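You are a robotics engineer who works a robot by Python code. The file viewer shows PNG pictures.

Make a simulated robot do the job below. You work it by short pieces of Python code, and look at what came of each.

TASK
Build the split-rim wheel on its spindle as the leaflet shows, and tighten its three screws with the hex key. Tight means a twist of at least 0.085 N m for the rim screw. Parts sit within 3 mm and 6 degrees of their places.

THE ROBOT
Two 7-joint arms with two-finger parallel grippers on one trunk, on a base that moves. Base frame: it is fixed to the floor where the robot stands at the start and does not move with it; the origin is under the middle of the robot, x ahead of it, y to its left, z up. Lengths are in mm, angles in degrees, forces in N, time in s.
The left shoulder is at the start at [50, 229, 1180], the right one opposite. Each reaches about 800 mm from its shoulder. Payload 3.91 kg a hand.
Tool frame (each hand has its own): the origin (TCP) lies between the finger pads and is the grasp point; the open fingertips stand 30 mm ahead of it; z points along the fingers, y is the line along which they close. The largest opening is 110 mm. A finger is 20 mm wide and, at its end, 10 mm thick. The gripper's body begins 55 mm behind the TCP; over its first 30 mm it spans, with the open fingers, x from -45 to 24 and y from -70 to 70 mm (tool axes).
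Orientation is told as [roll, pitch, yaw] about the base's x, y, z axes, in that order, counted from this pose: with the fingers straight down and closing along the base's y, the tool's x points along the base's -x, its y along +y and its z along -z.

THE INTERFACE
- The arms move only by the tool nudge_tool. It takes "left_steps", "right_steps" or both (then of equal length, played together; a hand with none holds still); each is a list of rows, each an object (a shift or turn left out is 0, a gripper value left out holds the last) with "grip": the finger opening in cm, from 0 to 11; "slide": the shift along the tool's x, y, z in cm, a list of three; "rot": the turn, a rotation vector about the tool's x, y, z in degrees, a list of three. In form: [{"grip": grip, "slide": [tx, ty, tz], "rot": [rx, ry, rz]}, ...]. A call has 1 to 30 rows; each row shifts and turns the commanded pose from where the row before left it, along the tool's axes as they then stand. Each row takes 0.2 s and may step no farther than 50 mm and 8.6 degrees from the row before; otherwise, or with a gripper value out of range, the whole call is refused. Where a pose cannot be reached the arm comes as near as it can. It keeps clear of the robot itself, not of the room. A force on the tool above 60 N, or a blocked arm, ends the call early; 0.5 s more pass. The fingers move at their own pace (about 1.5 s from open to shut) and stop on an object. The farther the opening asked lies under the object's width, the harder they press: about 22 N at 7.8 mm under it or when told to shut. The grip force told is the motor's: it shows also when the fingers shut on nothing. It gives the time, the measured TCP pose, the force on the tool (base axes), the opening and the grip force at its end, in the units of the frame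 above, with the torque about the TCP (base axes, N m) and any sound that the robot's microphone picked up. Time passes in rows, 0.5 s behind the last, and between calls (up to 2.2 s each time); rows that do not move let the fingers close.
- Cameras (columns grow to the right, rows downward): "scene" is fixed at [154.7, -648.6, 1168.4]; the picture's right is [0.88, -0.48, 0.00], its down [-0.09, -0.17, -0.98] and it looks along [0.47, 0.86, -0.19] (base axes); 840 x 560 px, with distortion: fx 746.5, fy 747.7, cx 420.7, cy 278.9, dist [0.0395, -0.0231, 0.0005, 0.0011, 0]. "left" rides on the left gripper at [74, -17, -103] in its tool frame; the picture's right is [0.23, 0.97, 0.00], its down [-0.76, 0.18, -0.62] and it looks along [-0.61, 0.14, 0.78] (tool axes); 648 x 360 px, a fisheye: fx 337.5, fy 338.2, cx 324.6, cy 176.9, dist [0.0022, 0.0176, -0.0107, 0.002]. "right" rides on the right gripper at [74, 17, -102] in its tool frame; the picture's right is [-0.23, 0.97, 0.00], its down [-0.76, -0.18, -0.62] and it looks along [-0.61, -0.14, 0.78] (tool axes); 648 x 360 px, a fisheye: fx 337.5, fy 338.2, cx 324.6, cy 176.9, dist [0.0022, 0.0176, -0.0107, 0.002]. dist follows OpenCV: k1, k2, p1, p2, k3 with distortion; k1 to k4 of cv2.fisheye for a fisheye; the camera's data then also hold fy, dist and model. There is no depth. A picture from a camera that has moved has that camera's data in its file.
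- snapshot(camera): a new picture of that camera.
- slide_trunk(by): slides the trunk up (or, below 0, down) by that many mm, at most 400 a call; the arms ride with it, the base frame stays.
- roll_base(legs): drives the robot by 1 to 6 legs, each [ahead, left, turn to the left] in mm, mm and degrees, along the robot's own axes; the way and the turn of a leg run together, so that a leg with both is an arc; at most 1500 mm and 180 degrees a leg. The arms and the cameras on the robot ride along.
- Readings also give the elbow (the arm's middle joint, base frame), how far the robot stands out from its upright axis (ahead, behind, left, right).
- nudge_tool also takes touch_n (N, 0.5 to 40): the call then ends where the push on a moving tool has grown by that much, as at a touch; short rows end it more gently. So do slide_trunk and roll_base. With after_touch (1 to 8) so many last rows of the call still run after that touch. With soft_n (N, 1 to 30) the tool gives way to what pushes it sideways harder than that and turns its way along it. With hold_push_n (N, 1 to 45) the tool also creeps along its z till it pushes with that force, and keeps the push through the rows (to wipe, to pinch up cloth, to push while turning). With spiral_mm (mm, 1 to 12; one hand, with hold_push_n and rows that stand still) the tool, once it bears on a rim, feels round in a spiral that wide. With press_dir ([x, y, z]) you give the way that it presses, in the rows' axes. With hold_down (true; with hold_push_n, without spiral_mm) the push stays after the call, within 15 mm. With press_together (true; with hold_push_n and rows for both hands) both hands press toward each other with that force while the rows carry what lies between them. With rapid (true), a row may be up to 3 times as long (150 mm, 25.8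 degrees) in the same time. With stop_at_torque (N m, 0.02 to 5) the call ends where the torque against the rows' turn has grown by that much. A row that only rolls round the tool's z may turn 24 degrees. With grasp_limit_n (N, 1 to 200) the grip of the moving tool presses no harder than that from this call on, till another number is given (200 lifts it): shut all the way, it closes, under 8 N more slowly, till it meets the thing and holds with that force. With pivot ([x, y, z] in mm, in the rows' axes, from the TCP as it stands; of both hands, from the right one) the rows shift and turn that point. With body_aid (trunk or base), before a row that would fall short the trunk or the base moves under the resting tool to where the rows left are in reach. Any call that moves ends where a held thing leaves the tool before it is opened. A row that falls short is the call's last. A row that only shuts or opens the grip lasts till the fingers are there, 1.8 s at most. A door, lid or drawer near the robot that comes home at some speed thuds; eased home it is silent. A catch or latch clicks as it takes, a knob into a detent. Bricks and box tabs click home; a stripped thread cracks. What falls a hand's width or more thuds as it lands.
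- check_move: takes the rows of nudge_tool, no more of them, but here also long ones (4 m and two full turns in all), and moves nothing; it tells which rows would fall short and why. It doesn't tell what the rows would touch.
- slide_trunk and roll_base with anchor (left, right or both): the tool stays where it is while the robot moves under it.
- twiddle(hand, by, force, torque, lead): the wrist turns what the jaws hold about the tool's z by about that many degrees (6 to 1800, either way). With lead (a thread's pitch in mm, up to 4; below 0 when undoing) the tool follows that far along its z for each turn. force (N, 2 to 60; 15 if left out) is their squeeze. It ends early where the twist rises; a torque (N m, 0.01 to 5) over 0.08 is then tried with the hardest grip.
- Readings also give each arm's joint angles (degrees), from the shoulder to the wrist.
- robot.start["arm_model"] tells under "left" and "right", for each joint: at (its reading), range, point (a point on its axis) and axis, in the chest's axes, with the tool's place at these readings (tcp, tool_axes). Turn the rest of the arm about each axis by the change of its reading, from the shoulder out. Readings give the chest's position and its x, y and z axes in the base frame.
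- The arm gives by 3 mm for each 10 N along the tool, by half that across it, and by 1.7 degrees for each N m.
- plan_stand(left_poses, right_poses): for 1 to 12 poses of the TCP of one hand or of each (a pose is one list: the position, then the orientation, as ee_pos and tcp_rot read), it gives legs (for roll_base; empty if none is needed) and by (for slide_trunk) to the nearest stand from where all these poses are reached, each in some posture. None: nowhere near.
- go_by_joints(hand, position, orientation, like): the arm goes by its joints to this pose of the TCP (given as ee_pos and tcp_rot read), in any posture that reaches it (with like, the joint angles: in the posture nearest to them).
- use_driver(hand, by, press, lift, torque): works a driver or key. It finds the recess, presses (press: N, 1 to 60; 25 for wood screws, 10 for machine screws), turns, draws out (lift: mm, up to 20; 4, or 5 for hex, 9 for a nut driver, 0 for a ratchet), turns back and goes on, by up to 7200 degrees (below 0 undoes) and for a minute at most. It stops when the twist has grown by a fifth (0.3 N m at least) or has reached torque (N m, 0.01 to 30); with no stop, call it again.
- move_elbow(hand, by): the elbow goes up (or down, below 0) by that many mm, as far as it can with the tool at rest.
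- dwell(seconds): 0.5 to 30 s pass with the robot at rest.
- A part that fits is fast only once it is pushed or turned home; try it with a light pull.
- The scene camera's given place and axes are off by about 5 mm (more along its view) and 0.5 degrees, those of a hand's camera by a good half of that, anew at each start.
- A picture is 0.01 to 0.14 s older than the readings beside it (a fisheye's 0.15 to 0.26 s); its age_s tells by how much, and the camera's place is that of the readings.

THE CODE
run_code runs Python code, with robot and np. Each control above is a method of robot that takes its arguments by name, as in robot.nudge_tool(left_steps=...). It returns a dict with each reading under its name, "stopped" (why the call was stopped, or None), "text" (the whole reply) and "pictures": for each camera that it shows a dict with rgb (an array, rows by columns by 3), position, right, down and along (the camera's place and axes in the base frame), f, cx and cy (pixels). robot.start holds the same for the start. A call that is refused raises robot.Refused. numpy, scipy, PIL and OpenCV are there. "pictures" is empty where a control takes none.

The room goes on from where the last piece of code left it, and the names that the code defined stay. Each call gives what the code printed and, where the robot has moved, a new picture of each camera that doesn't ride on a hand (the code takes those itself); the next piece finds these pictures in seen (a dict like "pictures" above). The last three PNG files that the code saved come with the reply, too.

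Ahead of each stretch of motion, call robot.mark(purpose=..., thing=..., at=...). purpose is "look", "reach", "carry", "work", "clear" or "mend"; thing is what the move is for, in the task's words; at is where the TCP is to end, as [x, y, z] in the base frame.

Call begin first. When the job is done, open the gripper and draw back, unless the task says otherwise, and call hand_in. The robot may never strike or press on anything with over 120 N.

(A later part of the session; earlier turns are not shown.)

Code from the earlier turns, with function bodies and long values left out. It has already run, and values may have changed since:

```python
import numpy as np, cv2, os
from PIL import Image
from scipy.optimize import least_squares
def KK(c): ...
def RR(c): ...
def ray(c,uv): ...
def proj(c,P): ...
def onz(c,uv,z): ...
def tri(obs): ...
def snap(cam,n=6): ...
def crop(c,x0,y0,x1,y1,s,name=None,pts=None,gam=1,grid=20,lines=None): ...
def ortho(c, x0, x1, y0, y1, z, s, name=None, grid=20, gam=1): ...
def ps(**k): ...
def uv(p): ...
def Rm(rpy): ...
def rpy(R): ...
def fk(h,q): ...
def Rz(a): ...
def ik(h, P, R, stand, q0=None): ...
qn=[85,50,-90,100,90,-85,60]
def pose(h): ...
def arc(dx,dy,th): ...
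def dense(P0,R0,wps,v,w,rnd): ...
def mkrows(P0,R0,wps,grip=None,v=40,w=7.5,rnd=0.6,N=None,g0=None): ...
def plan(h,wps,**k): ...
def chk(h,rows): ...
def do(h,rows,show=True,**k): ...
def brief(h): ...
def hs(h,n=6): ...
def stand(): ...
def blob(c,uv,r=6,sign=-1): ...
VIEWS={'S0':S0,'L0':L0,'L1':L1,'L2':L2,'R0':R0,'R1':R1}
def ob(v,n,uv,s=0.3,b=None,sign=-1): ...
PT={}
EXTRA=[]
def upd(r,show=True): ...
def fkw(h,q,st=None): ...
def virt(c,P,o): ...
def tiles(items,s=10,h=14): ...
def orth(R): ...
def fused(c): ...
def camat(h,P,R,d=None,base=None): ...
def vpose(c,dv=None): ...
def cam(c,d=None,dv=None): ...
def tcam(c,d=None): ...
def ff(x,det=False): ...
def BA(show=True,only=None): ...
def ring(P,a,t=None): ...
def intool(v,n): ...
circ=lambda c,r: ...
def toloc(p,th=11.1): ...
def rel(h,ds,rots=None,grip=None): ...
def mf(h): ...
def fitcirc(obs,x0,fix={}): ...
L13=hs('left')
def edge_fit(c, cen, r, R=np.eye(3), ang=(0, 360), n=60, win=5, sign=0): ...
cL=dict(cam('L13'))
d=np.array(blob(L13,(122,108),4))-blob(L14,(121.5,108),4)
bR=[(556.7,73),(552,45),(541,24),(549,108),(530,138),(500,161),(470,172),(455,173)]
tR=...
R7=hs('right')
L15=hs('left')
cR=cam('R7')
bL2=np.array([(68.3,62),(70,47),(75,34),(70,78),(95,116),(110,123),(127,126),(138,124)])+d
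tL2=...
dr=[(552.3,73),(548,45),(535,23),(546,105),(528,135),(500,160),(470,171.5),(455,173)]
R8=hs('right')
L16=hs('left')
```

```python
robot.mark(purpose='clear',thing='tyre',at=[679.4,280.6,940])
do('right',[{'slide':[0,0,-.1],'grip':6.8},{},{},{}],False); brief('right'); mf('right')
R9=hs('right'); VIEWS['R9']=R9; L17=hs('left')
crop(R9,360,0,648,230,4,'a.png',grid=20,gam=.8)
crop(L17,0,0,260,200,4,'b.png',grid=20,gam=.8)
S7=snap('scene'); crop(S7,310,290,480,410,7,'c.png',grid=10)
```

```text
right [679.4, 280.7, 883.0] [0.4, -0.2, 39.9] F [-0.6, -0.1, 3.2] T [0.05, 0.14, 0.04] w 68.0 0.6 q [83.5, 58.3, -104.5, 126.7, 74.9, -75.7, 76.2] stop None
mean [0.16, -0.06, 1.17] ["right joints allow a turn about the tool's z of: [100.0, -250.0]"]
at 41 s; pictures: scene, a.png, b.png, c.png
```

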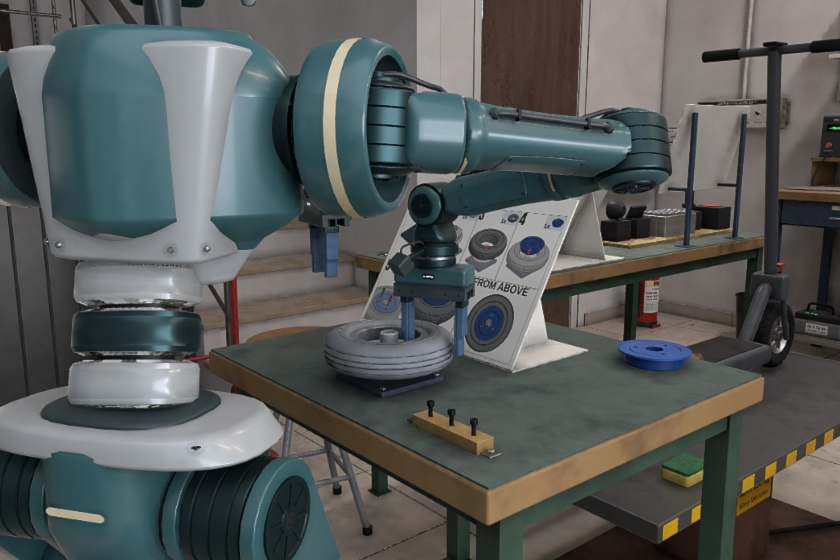

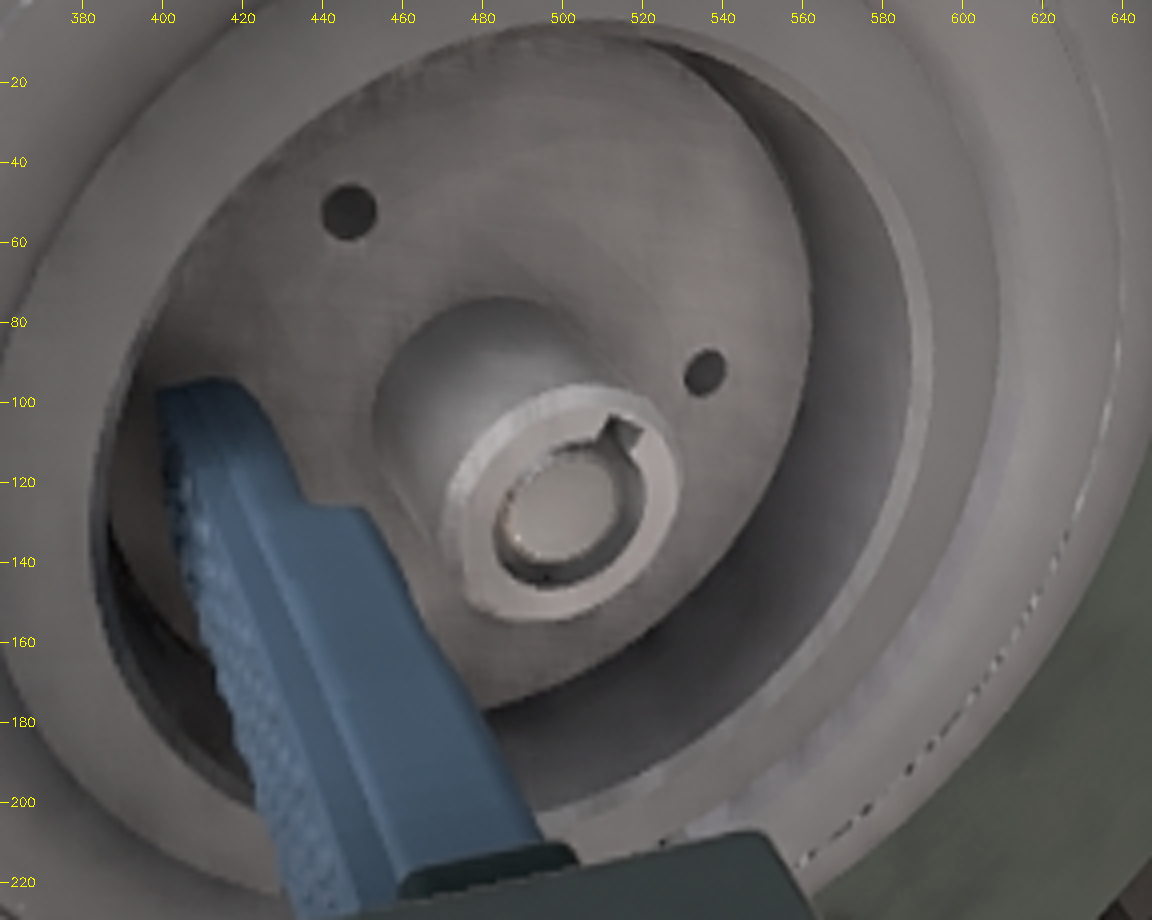

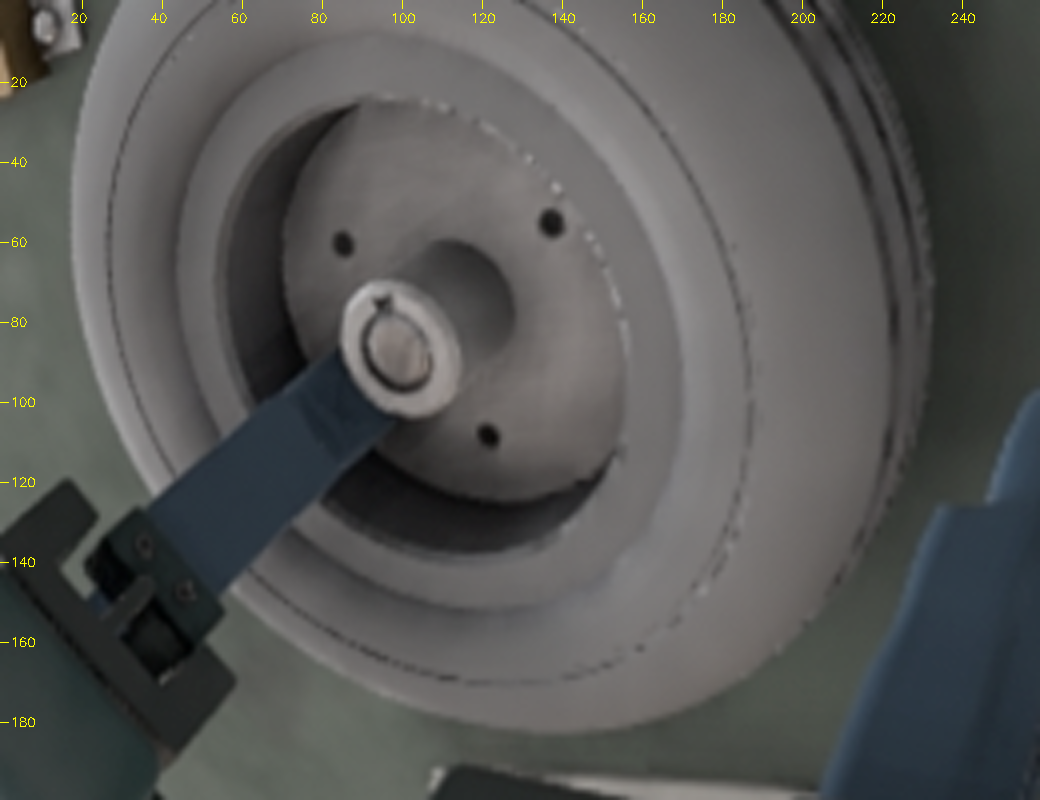

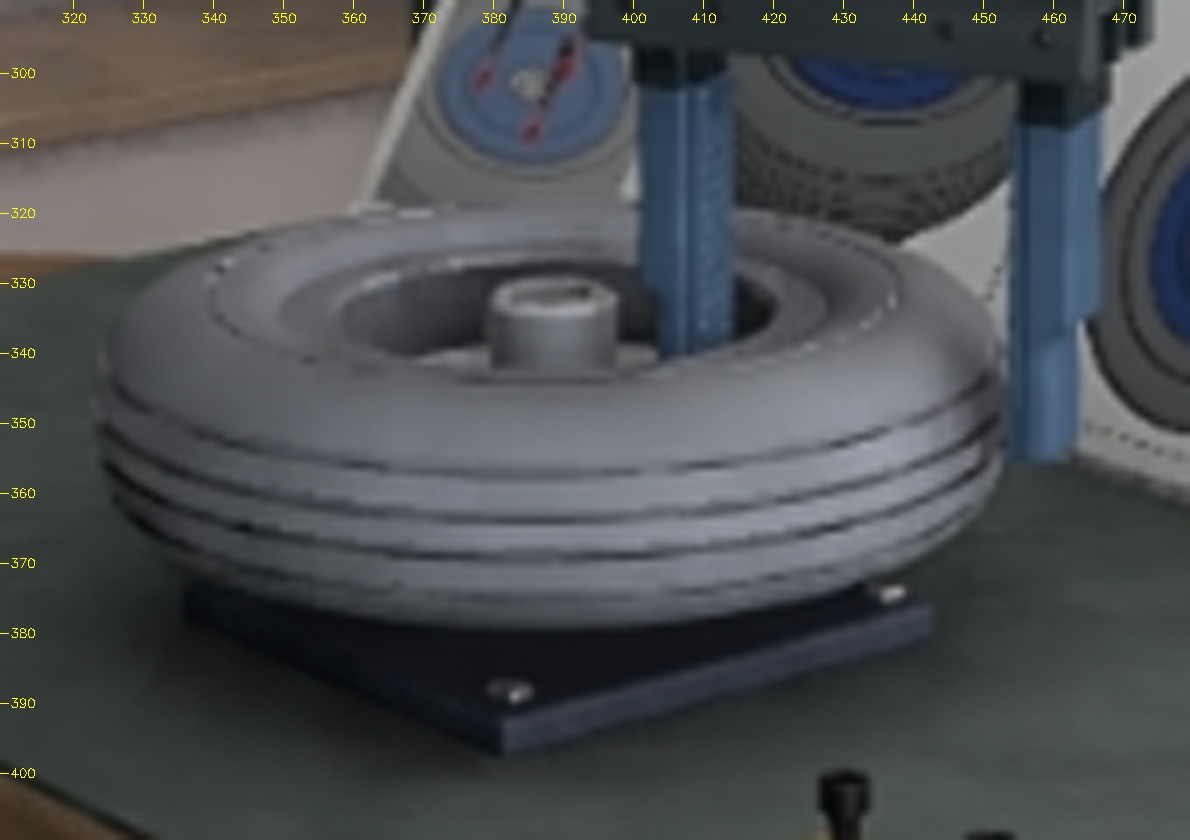

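```python
ob('R9','hL',(535.7,92.5),b=7); ob('R9','hR',(446.7,52.5),b=9); ob('R9','sp',(500,125.5),.5)
BA(False)
cR=cam('R9'); dL=np.array(blob(L13,(122,108),4))-blob(L17,(121.5,108),4)
tR2=[(587.3,90),(583,58),(568,33),(540,13),(505,7.5),(470,13.5),(430,38),(402,72),(387,115),(388,160),(402,185),(580,128),(560,163),(530,189),(500,201)]
tL3=np.array([(56,70),(60,48),(73,31),(92,24),(118,32),(140,50),(153,75),(155.5,100),(146,126),(120,137),(90,129),(62,102)])+dL
o,res=fitcirc([(cR,tR2),(cL,tL3)],dict(x=633,y=337,z=869,r=47.7)); print(o,res, 'drum top',PT['hL'][2])
c=cam('R1'); Bc=np.mean([PT[n] for n in('b1','b2','b3')],0); print(Bc)
hb=edge_fit(c,Bc,14,win=3,sign=1); print(fitcirc([(c,hb)],dict(x=Bc[0],y=Bc[1],r=14),dict(z=Bc[2]))[0])
print(fitcirc([(c,[(140.8,98),(146,80),(160,68.5),(178,64.5),(228.7,112),(224,132),(214,143),(150,128),(170,143)])],dict(x=Bc[0],y=Bc[1],r=58),dict(z=Bc[2]))[0])
Hb=np.array([PT[n] for n in('b2','b1','b3')]); print(np.degrees(np.arctan2(*(Hb-Bc)[:,1::-1].T))%120)
st=stand()
for yaw in (0,10,25,40):
    y=Rm((0,0,yaw))[:,1]; P=Bc-34*y; print(yaw,P.round(),*ik('right',(P[0],P[1],846),Rm((0,0,yaw)),st,qn))
```

```text
{'x': 633.59, 'y': 338.32, 'z': 869.79, 'r': 47.89} [-0.8  0.2  0.2  0.3 -0.6  0.2 -0.1 -0.3 -0.8  2.3  3.2 -0.3  0.9  0.9
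 -1.1 -1.3 -0.3  0.9  1.4 -0.6  0.2  0.2 -0.4 -0.3 -2.5 -2.4  0.4] drum top 851.0719160696119
[1056.63600005  208.1603451   822.98523178]
{'x': 1056.63, 'y': 208.37, 'r': 14.04, 'z': 822.9852317832305}
{'x': 1055.87, 'y': 208.21, 'r': 58.05, 'z': 822.9852317832305}
[9.3774564  9.43701306 9.4293178 ]
0 [1057.  174.  823.] [ 71.  48. -79.  31.  87. -77.  27.] 0.0 [ 788.   59. 1104.]
10 [1063.  175.  823.] [ 71.  45. -78.  25.  86. -77.  14.] 0.0 [ 787.   75. 1103.]
25 [1071.  177.  823.] [ 73.  37. -68.   8.  77. -78. -10.] 1.3 [ 782.  121. 1104.]
40 [1078.  182.  823.] [ 72.  36. -59.   8.  68. -78. -25.] 8.2 [ 782.  123. 1105.]
at 41 s; pictures: none, as the robot has not moved
```

```python
Rb=Rm((0,0,-10)); Pb=Bc-34*Rb[:,1]; print(Pb)
robot.mark(purpose='reach',thing='blue rim half',at=[float(Pb[0]),float(Pb[1]),844])
rows=plan('right',[((680,280,932),(0,0,39),22),((800,150,950),(0,0,20)),((Pb[0],Pb[1],915),Rb),((Pb[0],Pb[1],878),Rb,20)],v=42,rnd=1.0)
for i,r_ in enumerate(rows):
    if i>=6: r_['grip']=5.8
chk('right',rows)
do('right',rows,False); brief('right')
R10=hs('right'); VIEWS['R10']=R10
crop(R10,250,0,530,200,5,'a.png',grid=10,pts=proj(cam('R10'),np.r_[Hb,circ(Bc,14.05)]),gam=.8)
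```

```text
[1050.73196201  174.6768815   822.98523178]
19 rows: every row is in reach
right [1050.9, 174.9, 877.7] [-0.3, 0.3, -10.0] F [0.0, -0.5, -0.1] T [-0.01, 0.01, 0.04] w 57.9 0.0 q [79.6, 52.6, -96.4, 39.1, 97.5, -76.3, 41.3] stop None
at 45 s; pictures: scene, a.png
```

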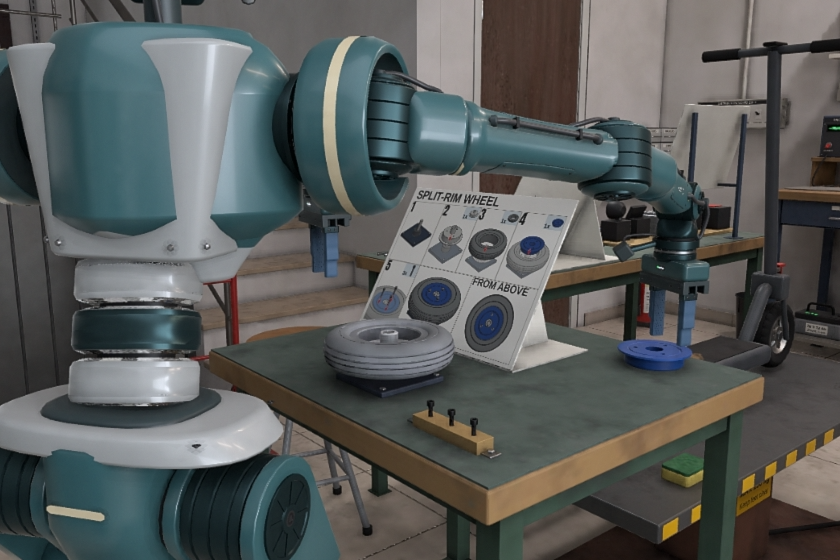

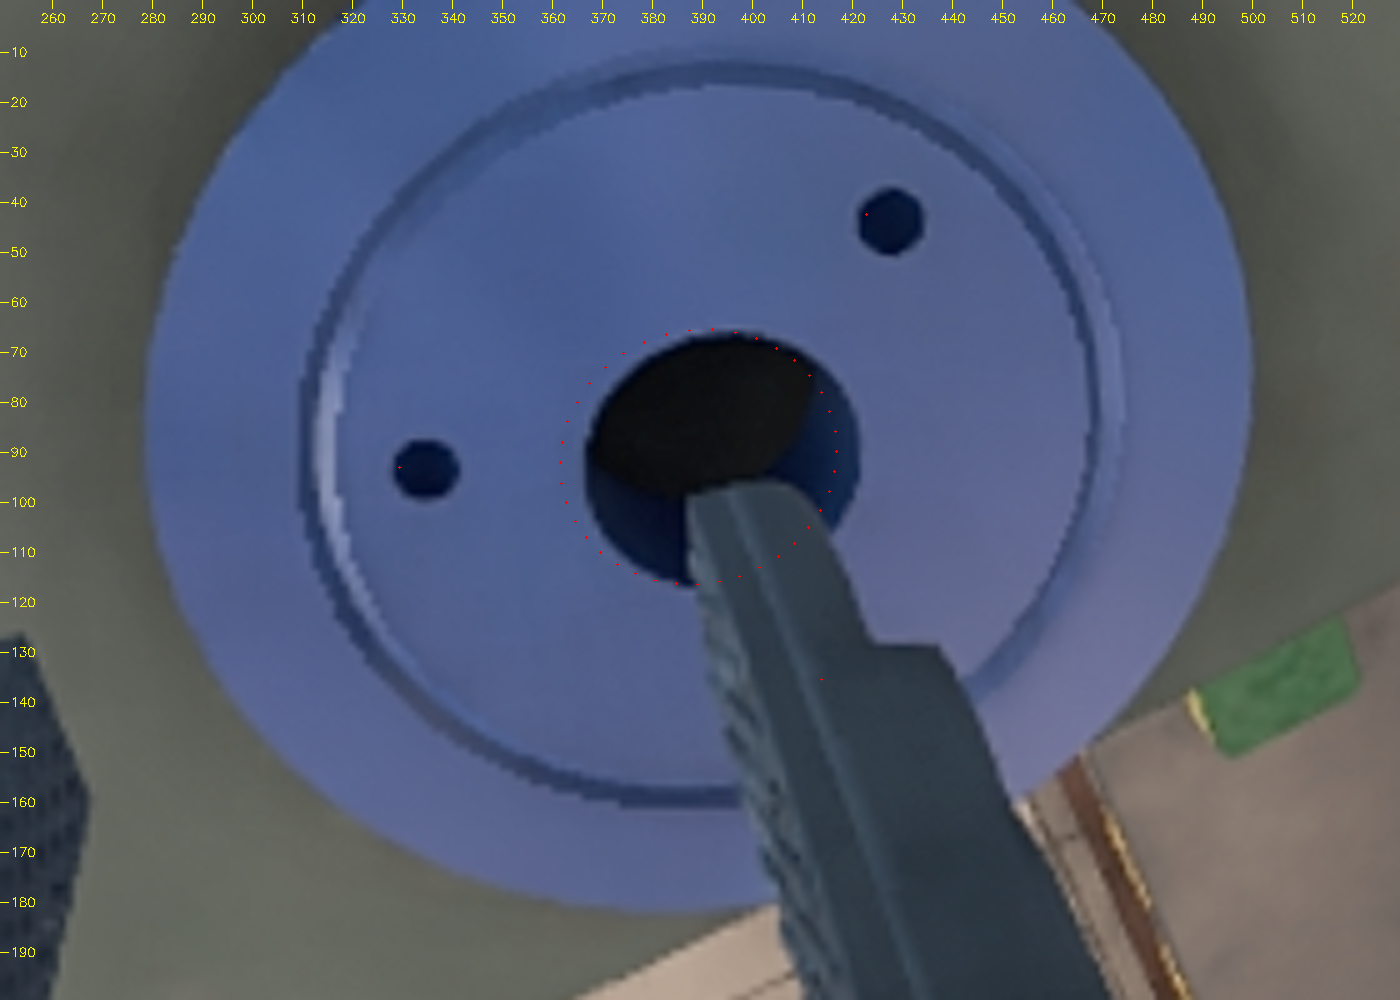

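```python
ob('R10','b1',(427.7,43.8),b=9); ob('R10','b3',(334.6,93.5),b=9)
hb=edge_fit(cam('R10'),Bc+[.5,2.5,0],14,ang=(100,300),n=30,win=4,sign=1)
o,res=fitcirc([(cam('R10'),hb)],dict(x=Bc[0],y=Bc[1],r=14),dict(z=Bc[2])); print(o,np.abs(res).max())
ob('R10','bc',proj(cam('R10'),[(o['x'],o['y'],o['z'])])[0],.3); PT['bc']=Bc.copy()
EXTRA.append(lambda P,C,D:(P['bc']-np.mean([P[n] for n in('b1','b2','b3')],0))/.1)
BA(only=('bc','b1','b2','b3'))
Bc=PT['bc'].copy(); Hb=np.array([PT[n] for n in('b2','b1','b3')]); print(np.degrees(np.arctan2(*(Hb-Bc)[:,1::-1].T))%120)
print(intool('R10','bc'),rpy(vpose('R10')[1]))
```

```text
{'x': 1057.96, 'y': 210.33, 'r': 14.18, 'z': 822.9852317832305} 0.5
left [ 2.14 -1.12 -2.66 -0.02  0.07 -0.11] [0.55 0.32 0.88 0.09 0.12 0.09]
right [ 1.78 -0.28  4.26 -0.02 -0.42 -0.09] [0.59 0.42 0.86 0.12 0.16 0.1 ]
scene [-2.85  1.91 -9.04 -0.    0.21  0.1 ] [2.29 2.67 2.05 0.12 0.1  0.11]
b1 [1039.1  232.7  822.2] [0.9 0.7 1.3]
b2 [1087.7  214.4  822.2] [0.9 0.8 1.3]
b3 [1047.5  181.5  822.2] [0.9 0.7 1.3]
bc [1058.1  209.5  822.2] [0.9 0.7 1.3]
{} cost 47.8 [ 9.63  0.35 -0.06]
{'L0': [-0.1, 0.4, -0.4], 'L1': [0.1, 0.5, 0.1], 'L2': [-1.1, -0.2, 0.0], 'L3': [0.6, -0.0, 0.2], 'L5': [-0.6, -0.2, -0.0], 'L6': [0.5, 0.0, 1.6], 'R0': [0.4, 0.1, 0.3], 'R1': [0.4, 0.7, -0.1], 'L7': [-0.3, -0.2, -0.1], 'L9': [-0.2, -0.2, -0.5], 'L10': [0.3, -0.4, -0.0], 'L11': [-0.0, -0.2, -0.2], 'L12': [-0.1, 0.1, -0.5], 'L13': [-0.0, 0.9, 0.2], 'R6': [0.4, 0.4, 1.1], 'R7': [0.2, -0.8, -1.2], 'R9': [-0.1, -0.2, -0.1], 'R10': [-0.3, -0.7, 0.1]}
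[9.33477067 9.38673685 9.30787976]
[-0.85 35.93 55.77] [ -0.2396774    0.27321859 -10.01255415]
at 45 s; pictures: none, as the robot has not moved
```

```python
P,R=vpose('R10'); tgt=Bc-34*Rb[:,1]; tgt[2]=843.5
rows=mkrows(P,R,[((tgt[0],tgt[1],860),Rb,10),(tgt,Rb,5)],rnd=.3)
do('right',rows,False,touch_n=4); brief('right')
R11=hs('right'); VIEWS['R11']=R11
crop(R11,230,0,550,230,4.5,'a.png',grid=10,gam=.8)
```

```text
right [1050.9, 175.2, 841.8] [0.2, 0.2, -10.0] F [-0.1, 1.0, 0.1] T [0.02, 0.02, -0.02] w 57.9 0.0 q [74.7, 49.5, -94.8, 33.8, 98.6, -72.7, 38.7] stop None
at 47 s; pictures: scene, a.png
```

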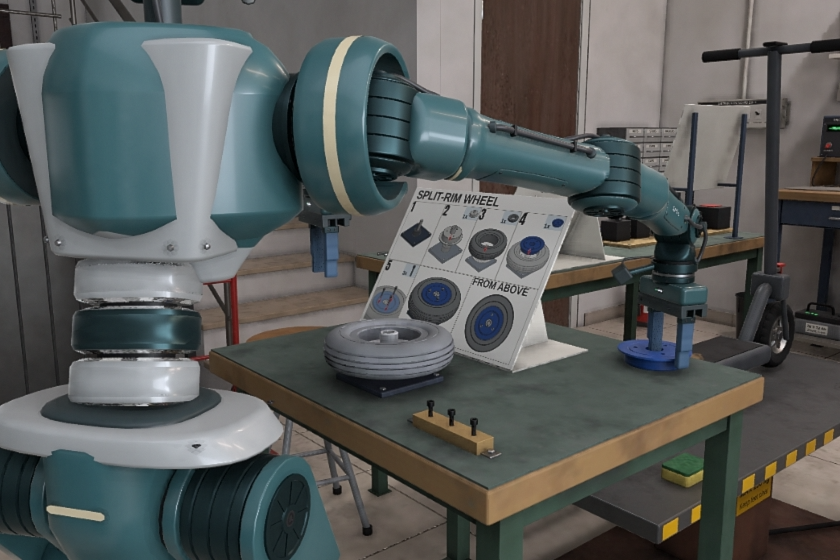

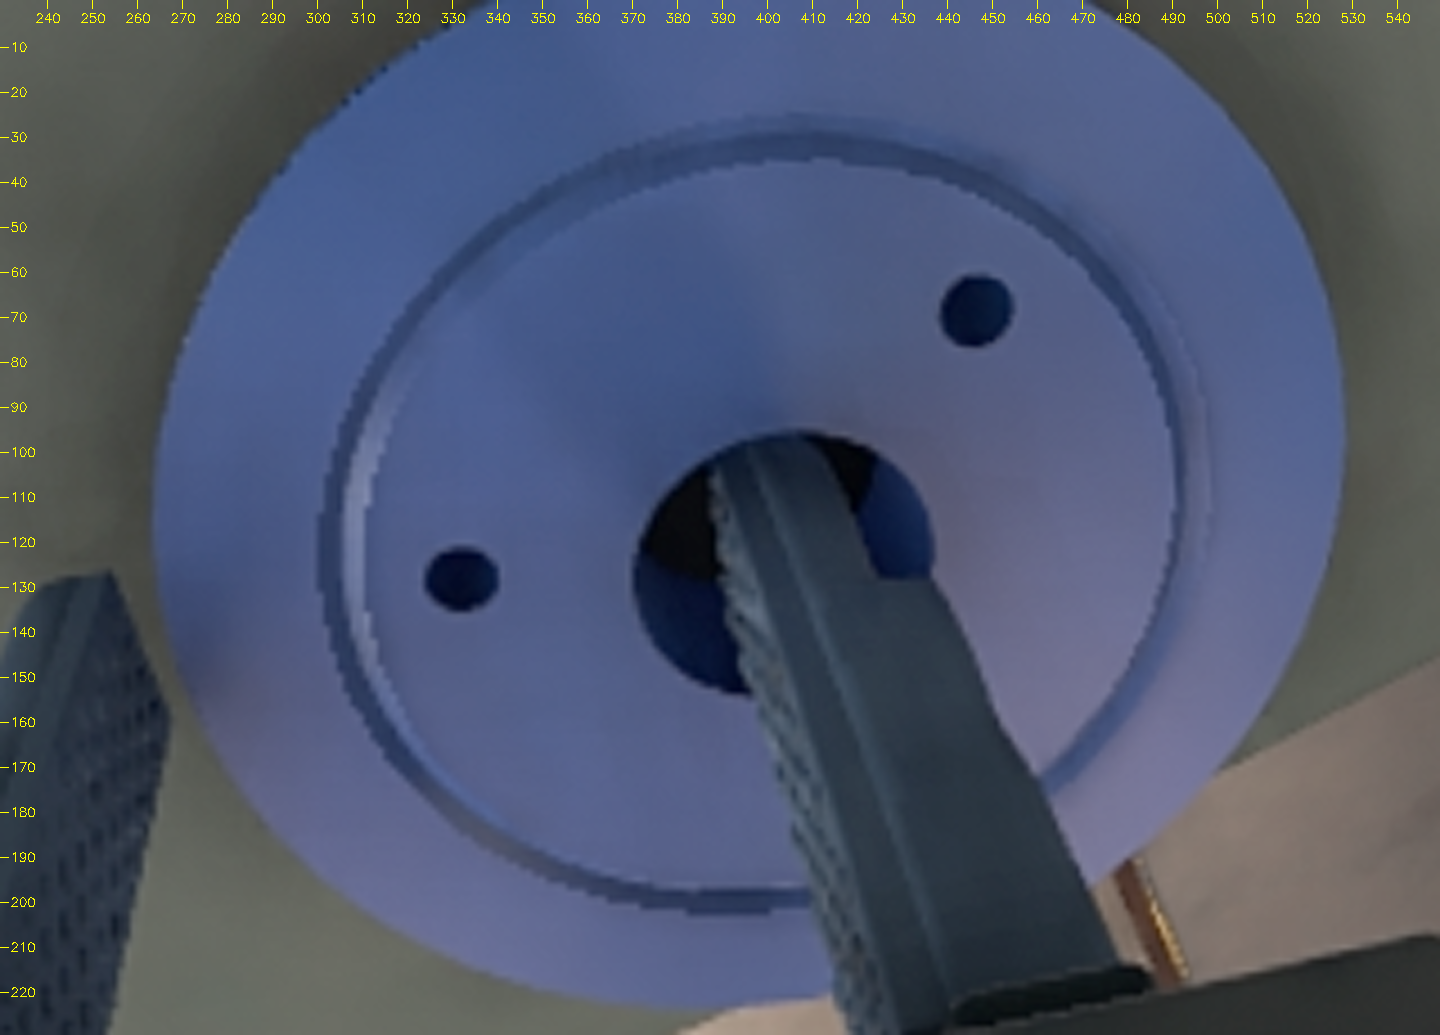

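```python
do('right',[{'grip':0}],False); brief('right')
R12=hs('right'); VIEWS['R12']=R12
robot.mark(purpose='carry',thing='blue rim half',at=[628,304,905])
do('right',[{'slide':[0,0,-.2]},{'slide':[0,0,-.4]},{'slide':[0,0,-.5]},{'slide':[0,0,-.4]},{},{}],False); brief('right'); mf('right')
R13=hs('right'); VIEWS['R13']=R13
Image.fromarray(np.vstack([crop(c,230,0,550,230,2.6,None,grid=20,gam=.8) for c in (R12,R13)])).save('a.png')
for c in (R11,R12,R13): print(blob(c,(446,68.5),11),blob(c,(332,128),11))
S8=snap('scene'); crop(S8,600,300,720,390,8,'b.png',grid=10)
```

```text
right [1050.6, 175.2, 841.9] [0.3, -0.1, -10.3] F [0.0, -1.0, -1.0] T [0.04, 0.04, -0.03] w 47.1 21.8 q [74.8, 50.0, -94.9, 34.8, 98.3, -72.3, 39.5] stop None
right [1051.9, 175.3, 857.5] [0.0, -0.2, -10.2] F [-0.3, 1.0, -2.0] T [-0.08, 0.0, 0.03] w 47.1 22.2 q [76.6, 51.1, -94.7, 36.7, 97.1, -74.1, 40.5] stop None
mean [0.26, 0.1, -2.27] ["right joints allow a turn about the tool's z of: [130.0, -210.0]"]
(np.float64(446.37), np.float64(68.68)) (np.float64(332.08), np.float64(128.35))
(np.float64(447.03), np.float64(71.33)) (np.float64(331.99), np.float64(130.75))
(np.float64(447.03), np.float64(71.33)) (np.float64(331.98), np.float64(130.73))
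at 49 s; pictures: scene, a.png, b.png
```

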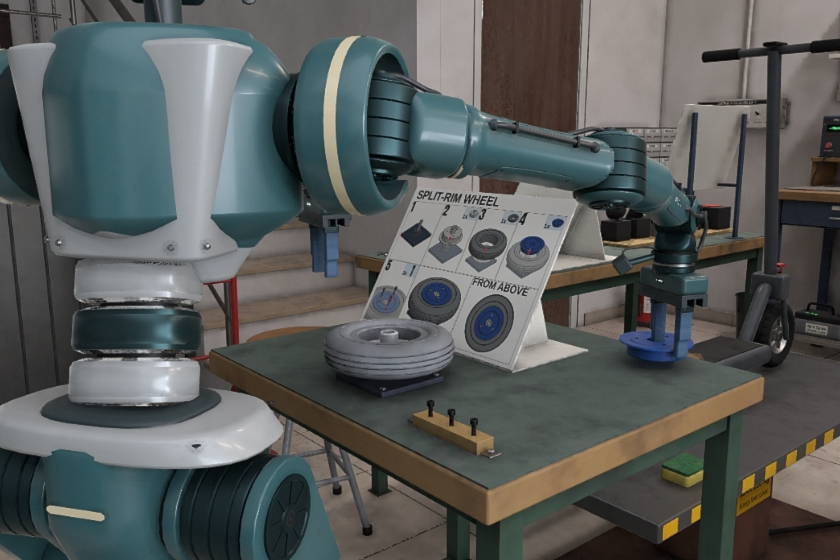

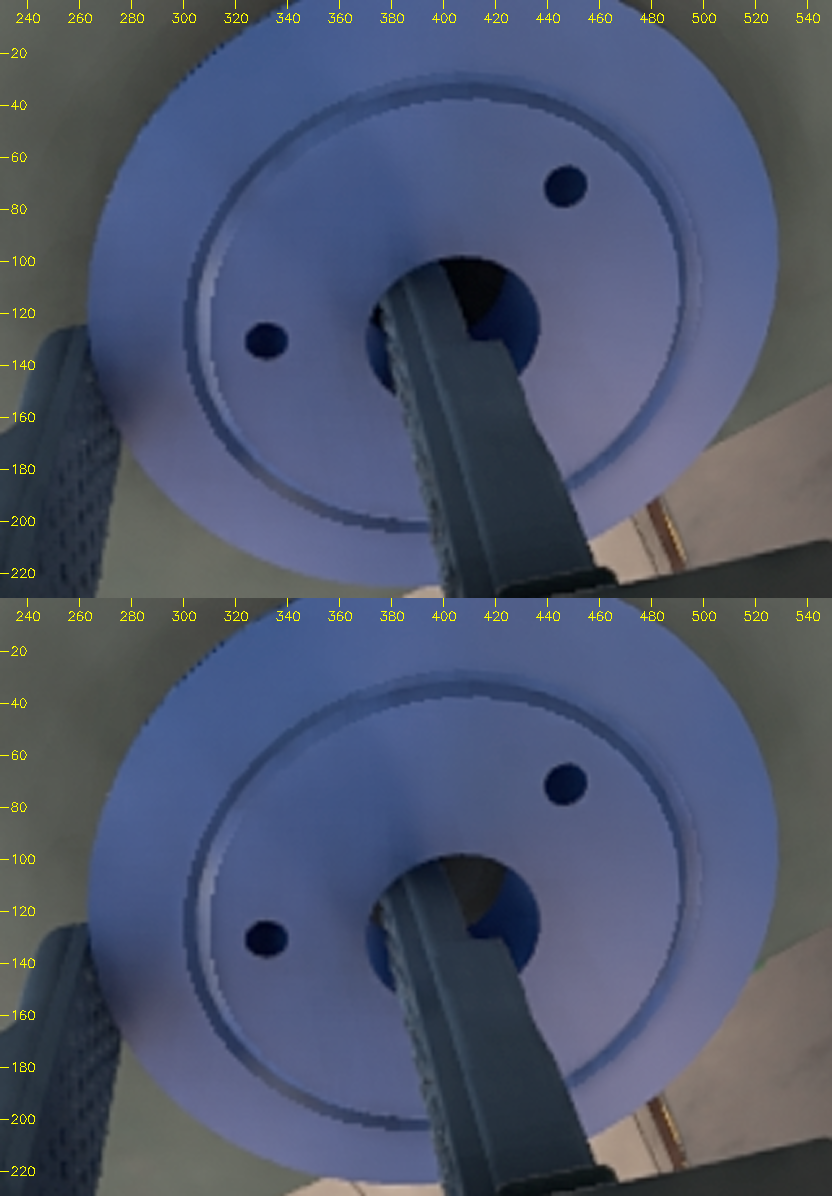

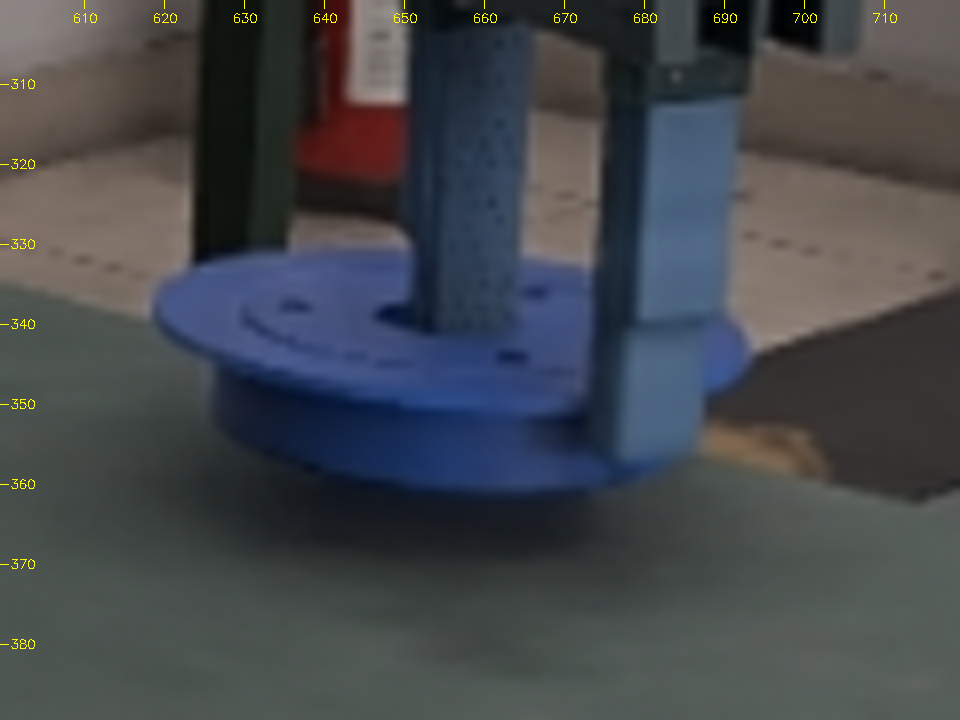

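```python
ob('R11','b1',(446.37,68.68)); ob('R11','b3',(332.08,128.35)); BA(False)
tc=tcam(R13); hp=[(447.03,71.33),(331.98,130.73)]
zb=least_squares(lambda z:np.linalg.norm(np.diff(onz(tc,hp,z[0]),axis=0))-51.96,[20]).x[0]
A=onz(tc,hp,zb); mid=A.mean(0); e=(A[0]-A[1])/51.96; n=np.array([-e[1],e[0],0]); n*=-np.sign(n[0]); BCt=mid+15*n
print(zb,A,BCt,'far hole dir in tool',np.degrees(np.arctan2(n[1],-n[0])))
Hh=np.array([PT[k] for k in('hF','hL','hR')]); HC=Hh.mean(0); ha=(np.degrees(np.arctan2(*(Hh-HC)[:,1::-1].T))%120).mean(); print(HC,ha,PT['sp'])
yawb=ha-np.degrees(np.arctan2(n[1],-n[0])); Rb=Rm((0,0,yawb)); tgt=HC-Rb@BCt; print(yawb,tgt)
rows=plan('right',[((1045,172,900),Rb,20),((800,150,938),Rb),((680,240,938),Rb),((tgt[0],tgt[1],936),Rb,25),((tgt[0],tgt[1],923),Rb,10)],v=34,rnd=.9)
chk('right',rows)
do('right',rows,False); brief('right')
R14=hs('right'); VIEWS['R14']=R14; L18=hs('left')
crop(R14,130,0,648,260,2.8,'a.png',grid=20,gam=.8)
crop(L18,0,0,260,200,5,'b.png',grid=20,gam=.8)
print(blob(R14,(446,70),11),blob(R14,(332,130),11))
```

```text
20.693580846139163 [[21.80404637 53.50854387 20.69358085]
 [ 4.72311423  4.43631793 20.69358085]] [-0.90276668 33.90341593 20.69358085] far hole dir in tool 19.19185145594989
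[633.52726624 338.22252119 850.70499666] 10.379076655921429 [633.48380656 337.78799572 872.72112817]
-8.812774800028462 [627.4409449  304.85767005 871.3985775 ]
23 rows: every row is in reach
right [626.9, 305.2, 922.2] [0.2, 0.0, -8.8] F [0.1, 0.2, -1.4] T [-0.07, -0.01, 0.02] w 47.1 21.7 q [86.5, 49.5, -100.2, 131.5, 79.6, -81.8, 137.2] stop None
(np.float64(447.07), np.float64(71.34)) (np.float64(332.01), np.float64(130.62))
at 54 s; pictures: scene, a.png, b.png
```

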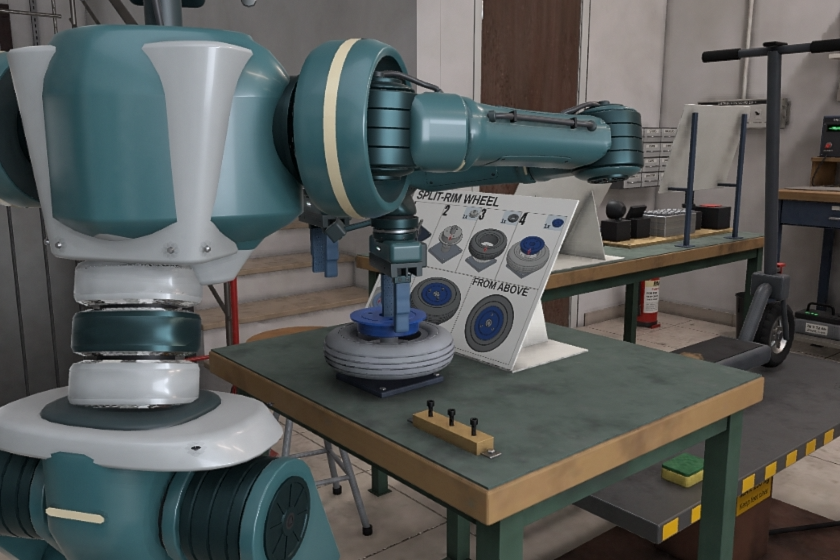

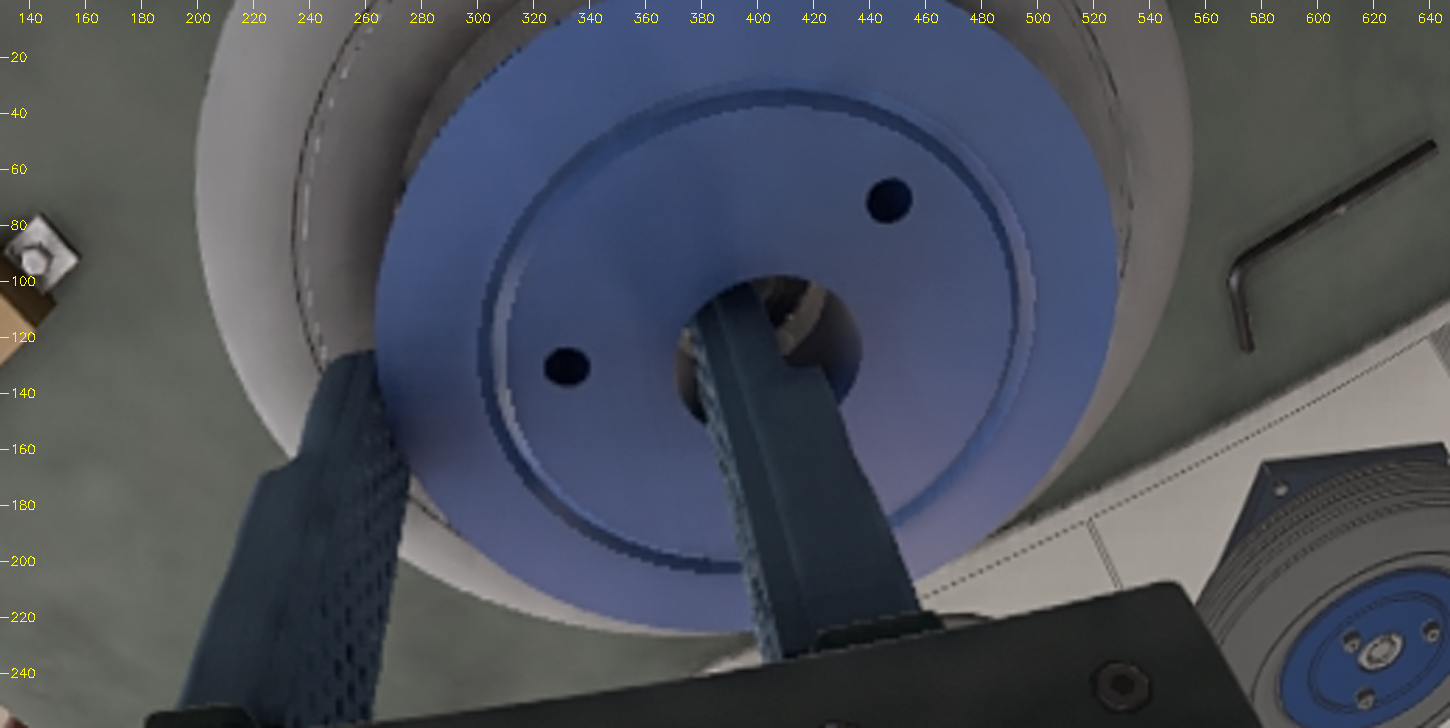

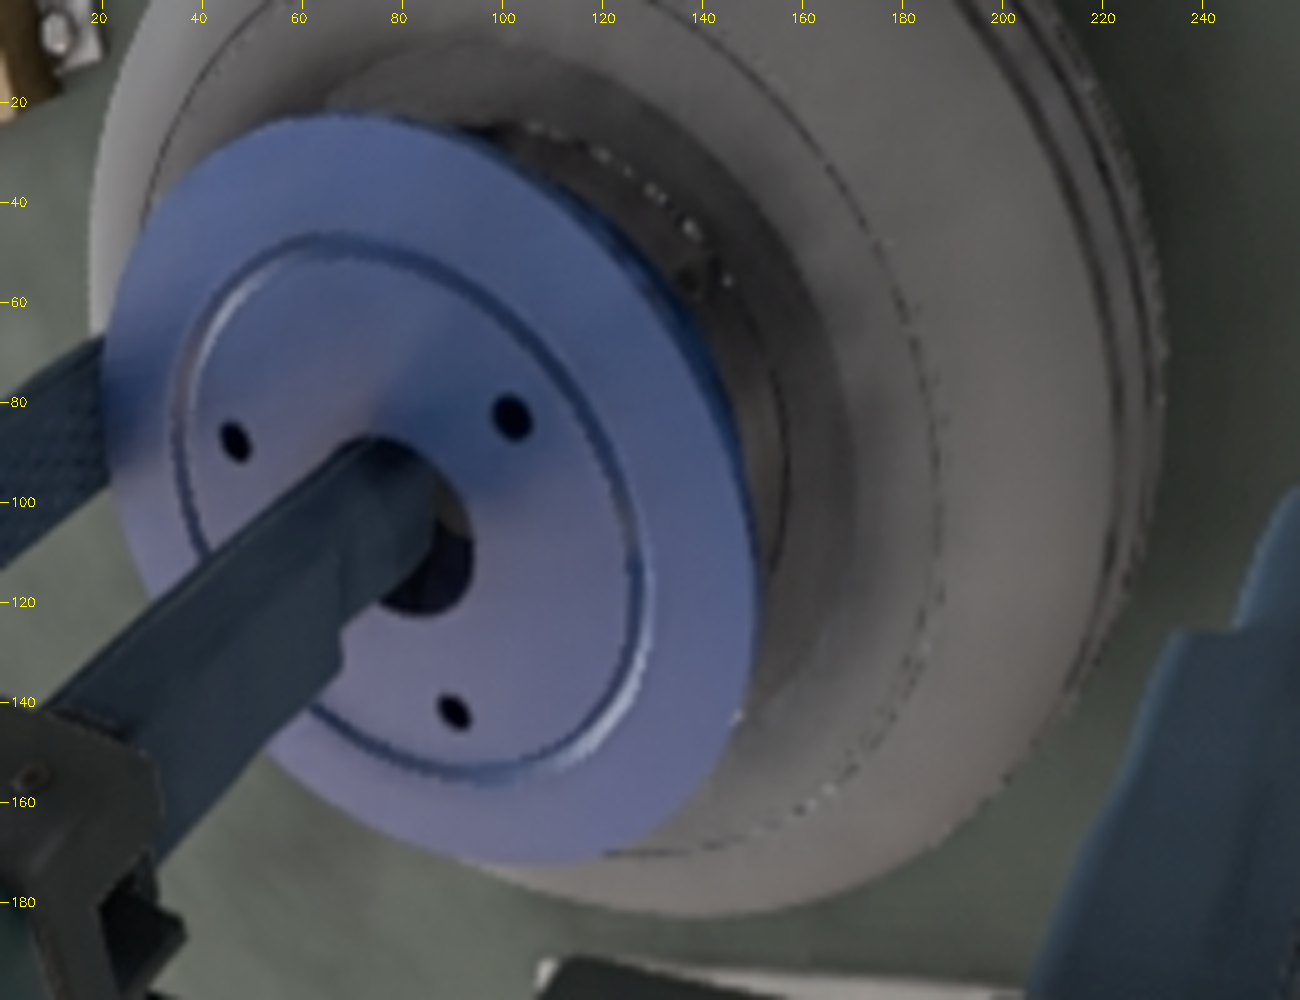

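```python
def shiftof(a,b,box):
    x0,y0,x1,y1=box; A=a['rgb'][y0:y1,x0:x1].astype(np.float32).mean(2); B=b['rgb'][y0:y1,x0:x1].astype(np.float32).mean(2)
    w=np.eye(2,3,dtype=np.float32); cv2.findTransformECC(A,B,w,cv2.MOTION_TRANSLATION,(3,100,1e-6)); return w[:,2]
def holes3(c,pts,z0):
    z=least_squares(lambda z:(lambda A:np.linalg.norm(A-A.mean(0),axis=1).mean()-30)(onz(c,pts,z[0])),[z0]).x[0]
    return ringinfo(onz(c,pts,z))
def ringinfo(A):
    m=A.mean(0); return m.round(2),(np.degrees(np.arctan2(*(A-m)[:,1::-1].T))%120).round(2),np.linalg.norm(A-m,axis=1).round(2)
print(shiftof(L13,L18,(282,150,330,190)),shiftof(L13,L17,(282,150,330,190)),shiftof(L17,L18,(170,20,235,190)))
c=cam('L13')
w17=[blob(L17,p,5) for p in[(121.3,108.3),(137,55.3),(85,60.5)]]
w13=[blob(L13,p,5) for p in[(122,108.3),(137.6,55.3),(85.6,60.5)]]
print('white',holes3(c,w13,851),holes3(c,w17,851))
b18=np.array([blob(L18,p,6) for p in[(90.3,142),(102,83),(46.7,88)]])
print('blue',holes3(c,b18,900))
P,R=vpose('R14'); print(P+R@BCt)
for z in(900.5,901.5,902.5): print(ringinfo(onz(c,b18,z)))
```

```text
[-0.2233389   0.30111843] [-0.3222089   0.63253486] [22.94278  14.808563]
white (array([633.85, 337.81, 849.94]), array([10.41, 10.49, 10.49]), array([30.  , 30.02, 29.98])) (array([632.64, 339.15, 853.11]), array([ 9.68, 10.8 ,  9.95]), array([30.26, 30.08, 29.66]))
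blue (array([633.19, 338.23, 902.56]), array([10.47, 10.34, 10.35]), array([30.  , 29.96, 30.04]))
[632.66835019 338.76968676 901.51119386]
(array([634.55, 336.53, 900.5 ]), array([10.47, 10.34, 10.35]), array([30.35, 30.32, 30.39]))
(array([633.89, 337.36, 901.5 ]), array([10.47, 10.34, 10.35]), array([30.18, 30.15, 30.22]))
(array([633.23, 338.18, 902.5 ]), array([10.47, 10.34, 10.35]), array([30.01, 29.97, 30.05]))
at 54 s; pictures: none, as the robot has not moved
```

```python
do('right',rel('right',[(.4,-.3,-2),(0,0,-2.5),(0,0,-2.5),(0,0,-2.5),(0,0,-2.5),(0,0,-2),(0,0,-1.5),(0,0,-1.5),(0,0,0),(0,0,0)]),False,touch_n=6); brief('right'); mf('right')
R15=hs('right'); L19=hs('left')
crop(R15,230,0,560,240,3.5,'a.png',grid=20,gam=.8)
crop(L19,0,0,260,200,5,'b.png',grid=20,gam=.8)
```

```text
right [627.7, 305.0, 907.6] [-0.6, 0.0, -8.7] F [-0.5, -0.8, -3.4] T [-0.11, 0.06, 0.05] w 47.1 21.7 q [85.1, 48.9, -102.1, 130.3, 77.5, -80.4, 136.9] stop stopped in row 10 (right hand): the force on the tool changed by as much as was asked; the commanded pose now lies on the row's line, as far along as the tool got
mean [-0.99, -1.58, 2.47] ["right joints allow a turn about the tool's z of: [30.0, -310.0]", "stopped in row 10 (right hand): the force on the tool changed by as much as was asked; the commanded pose now lies on the row's line, as far along as the tool got"]
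at 57 s; pictures: scene, a.png, b.png
```

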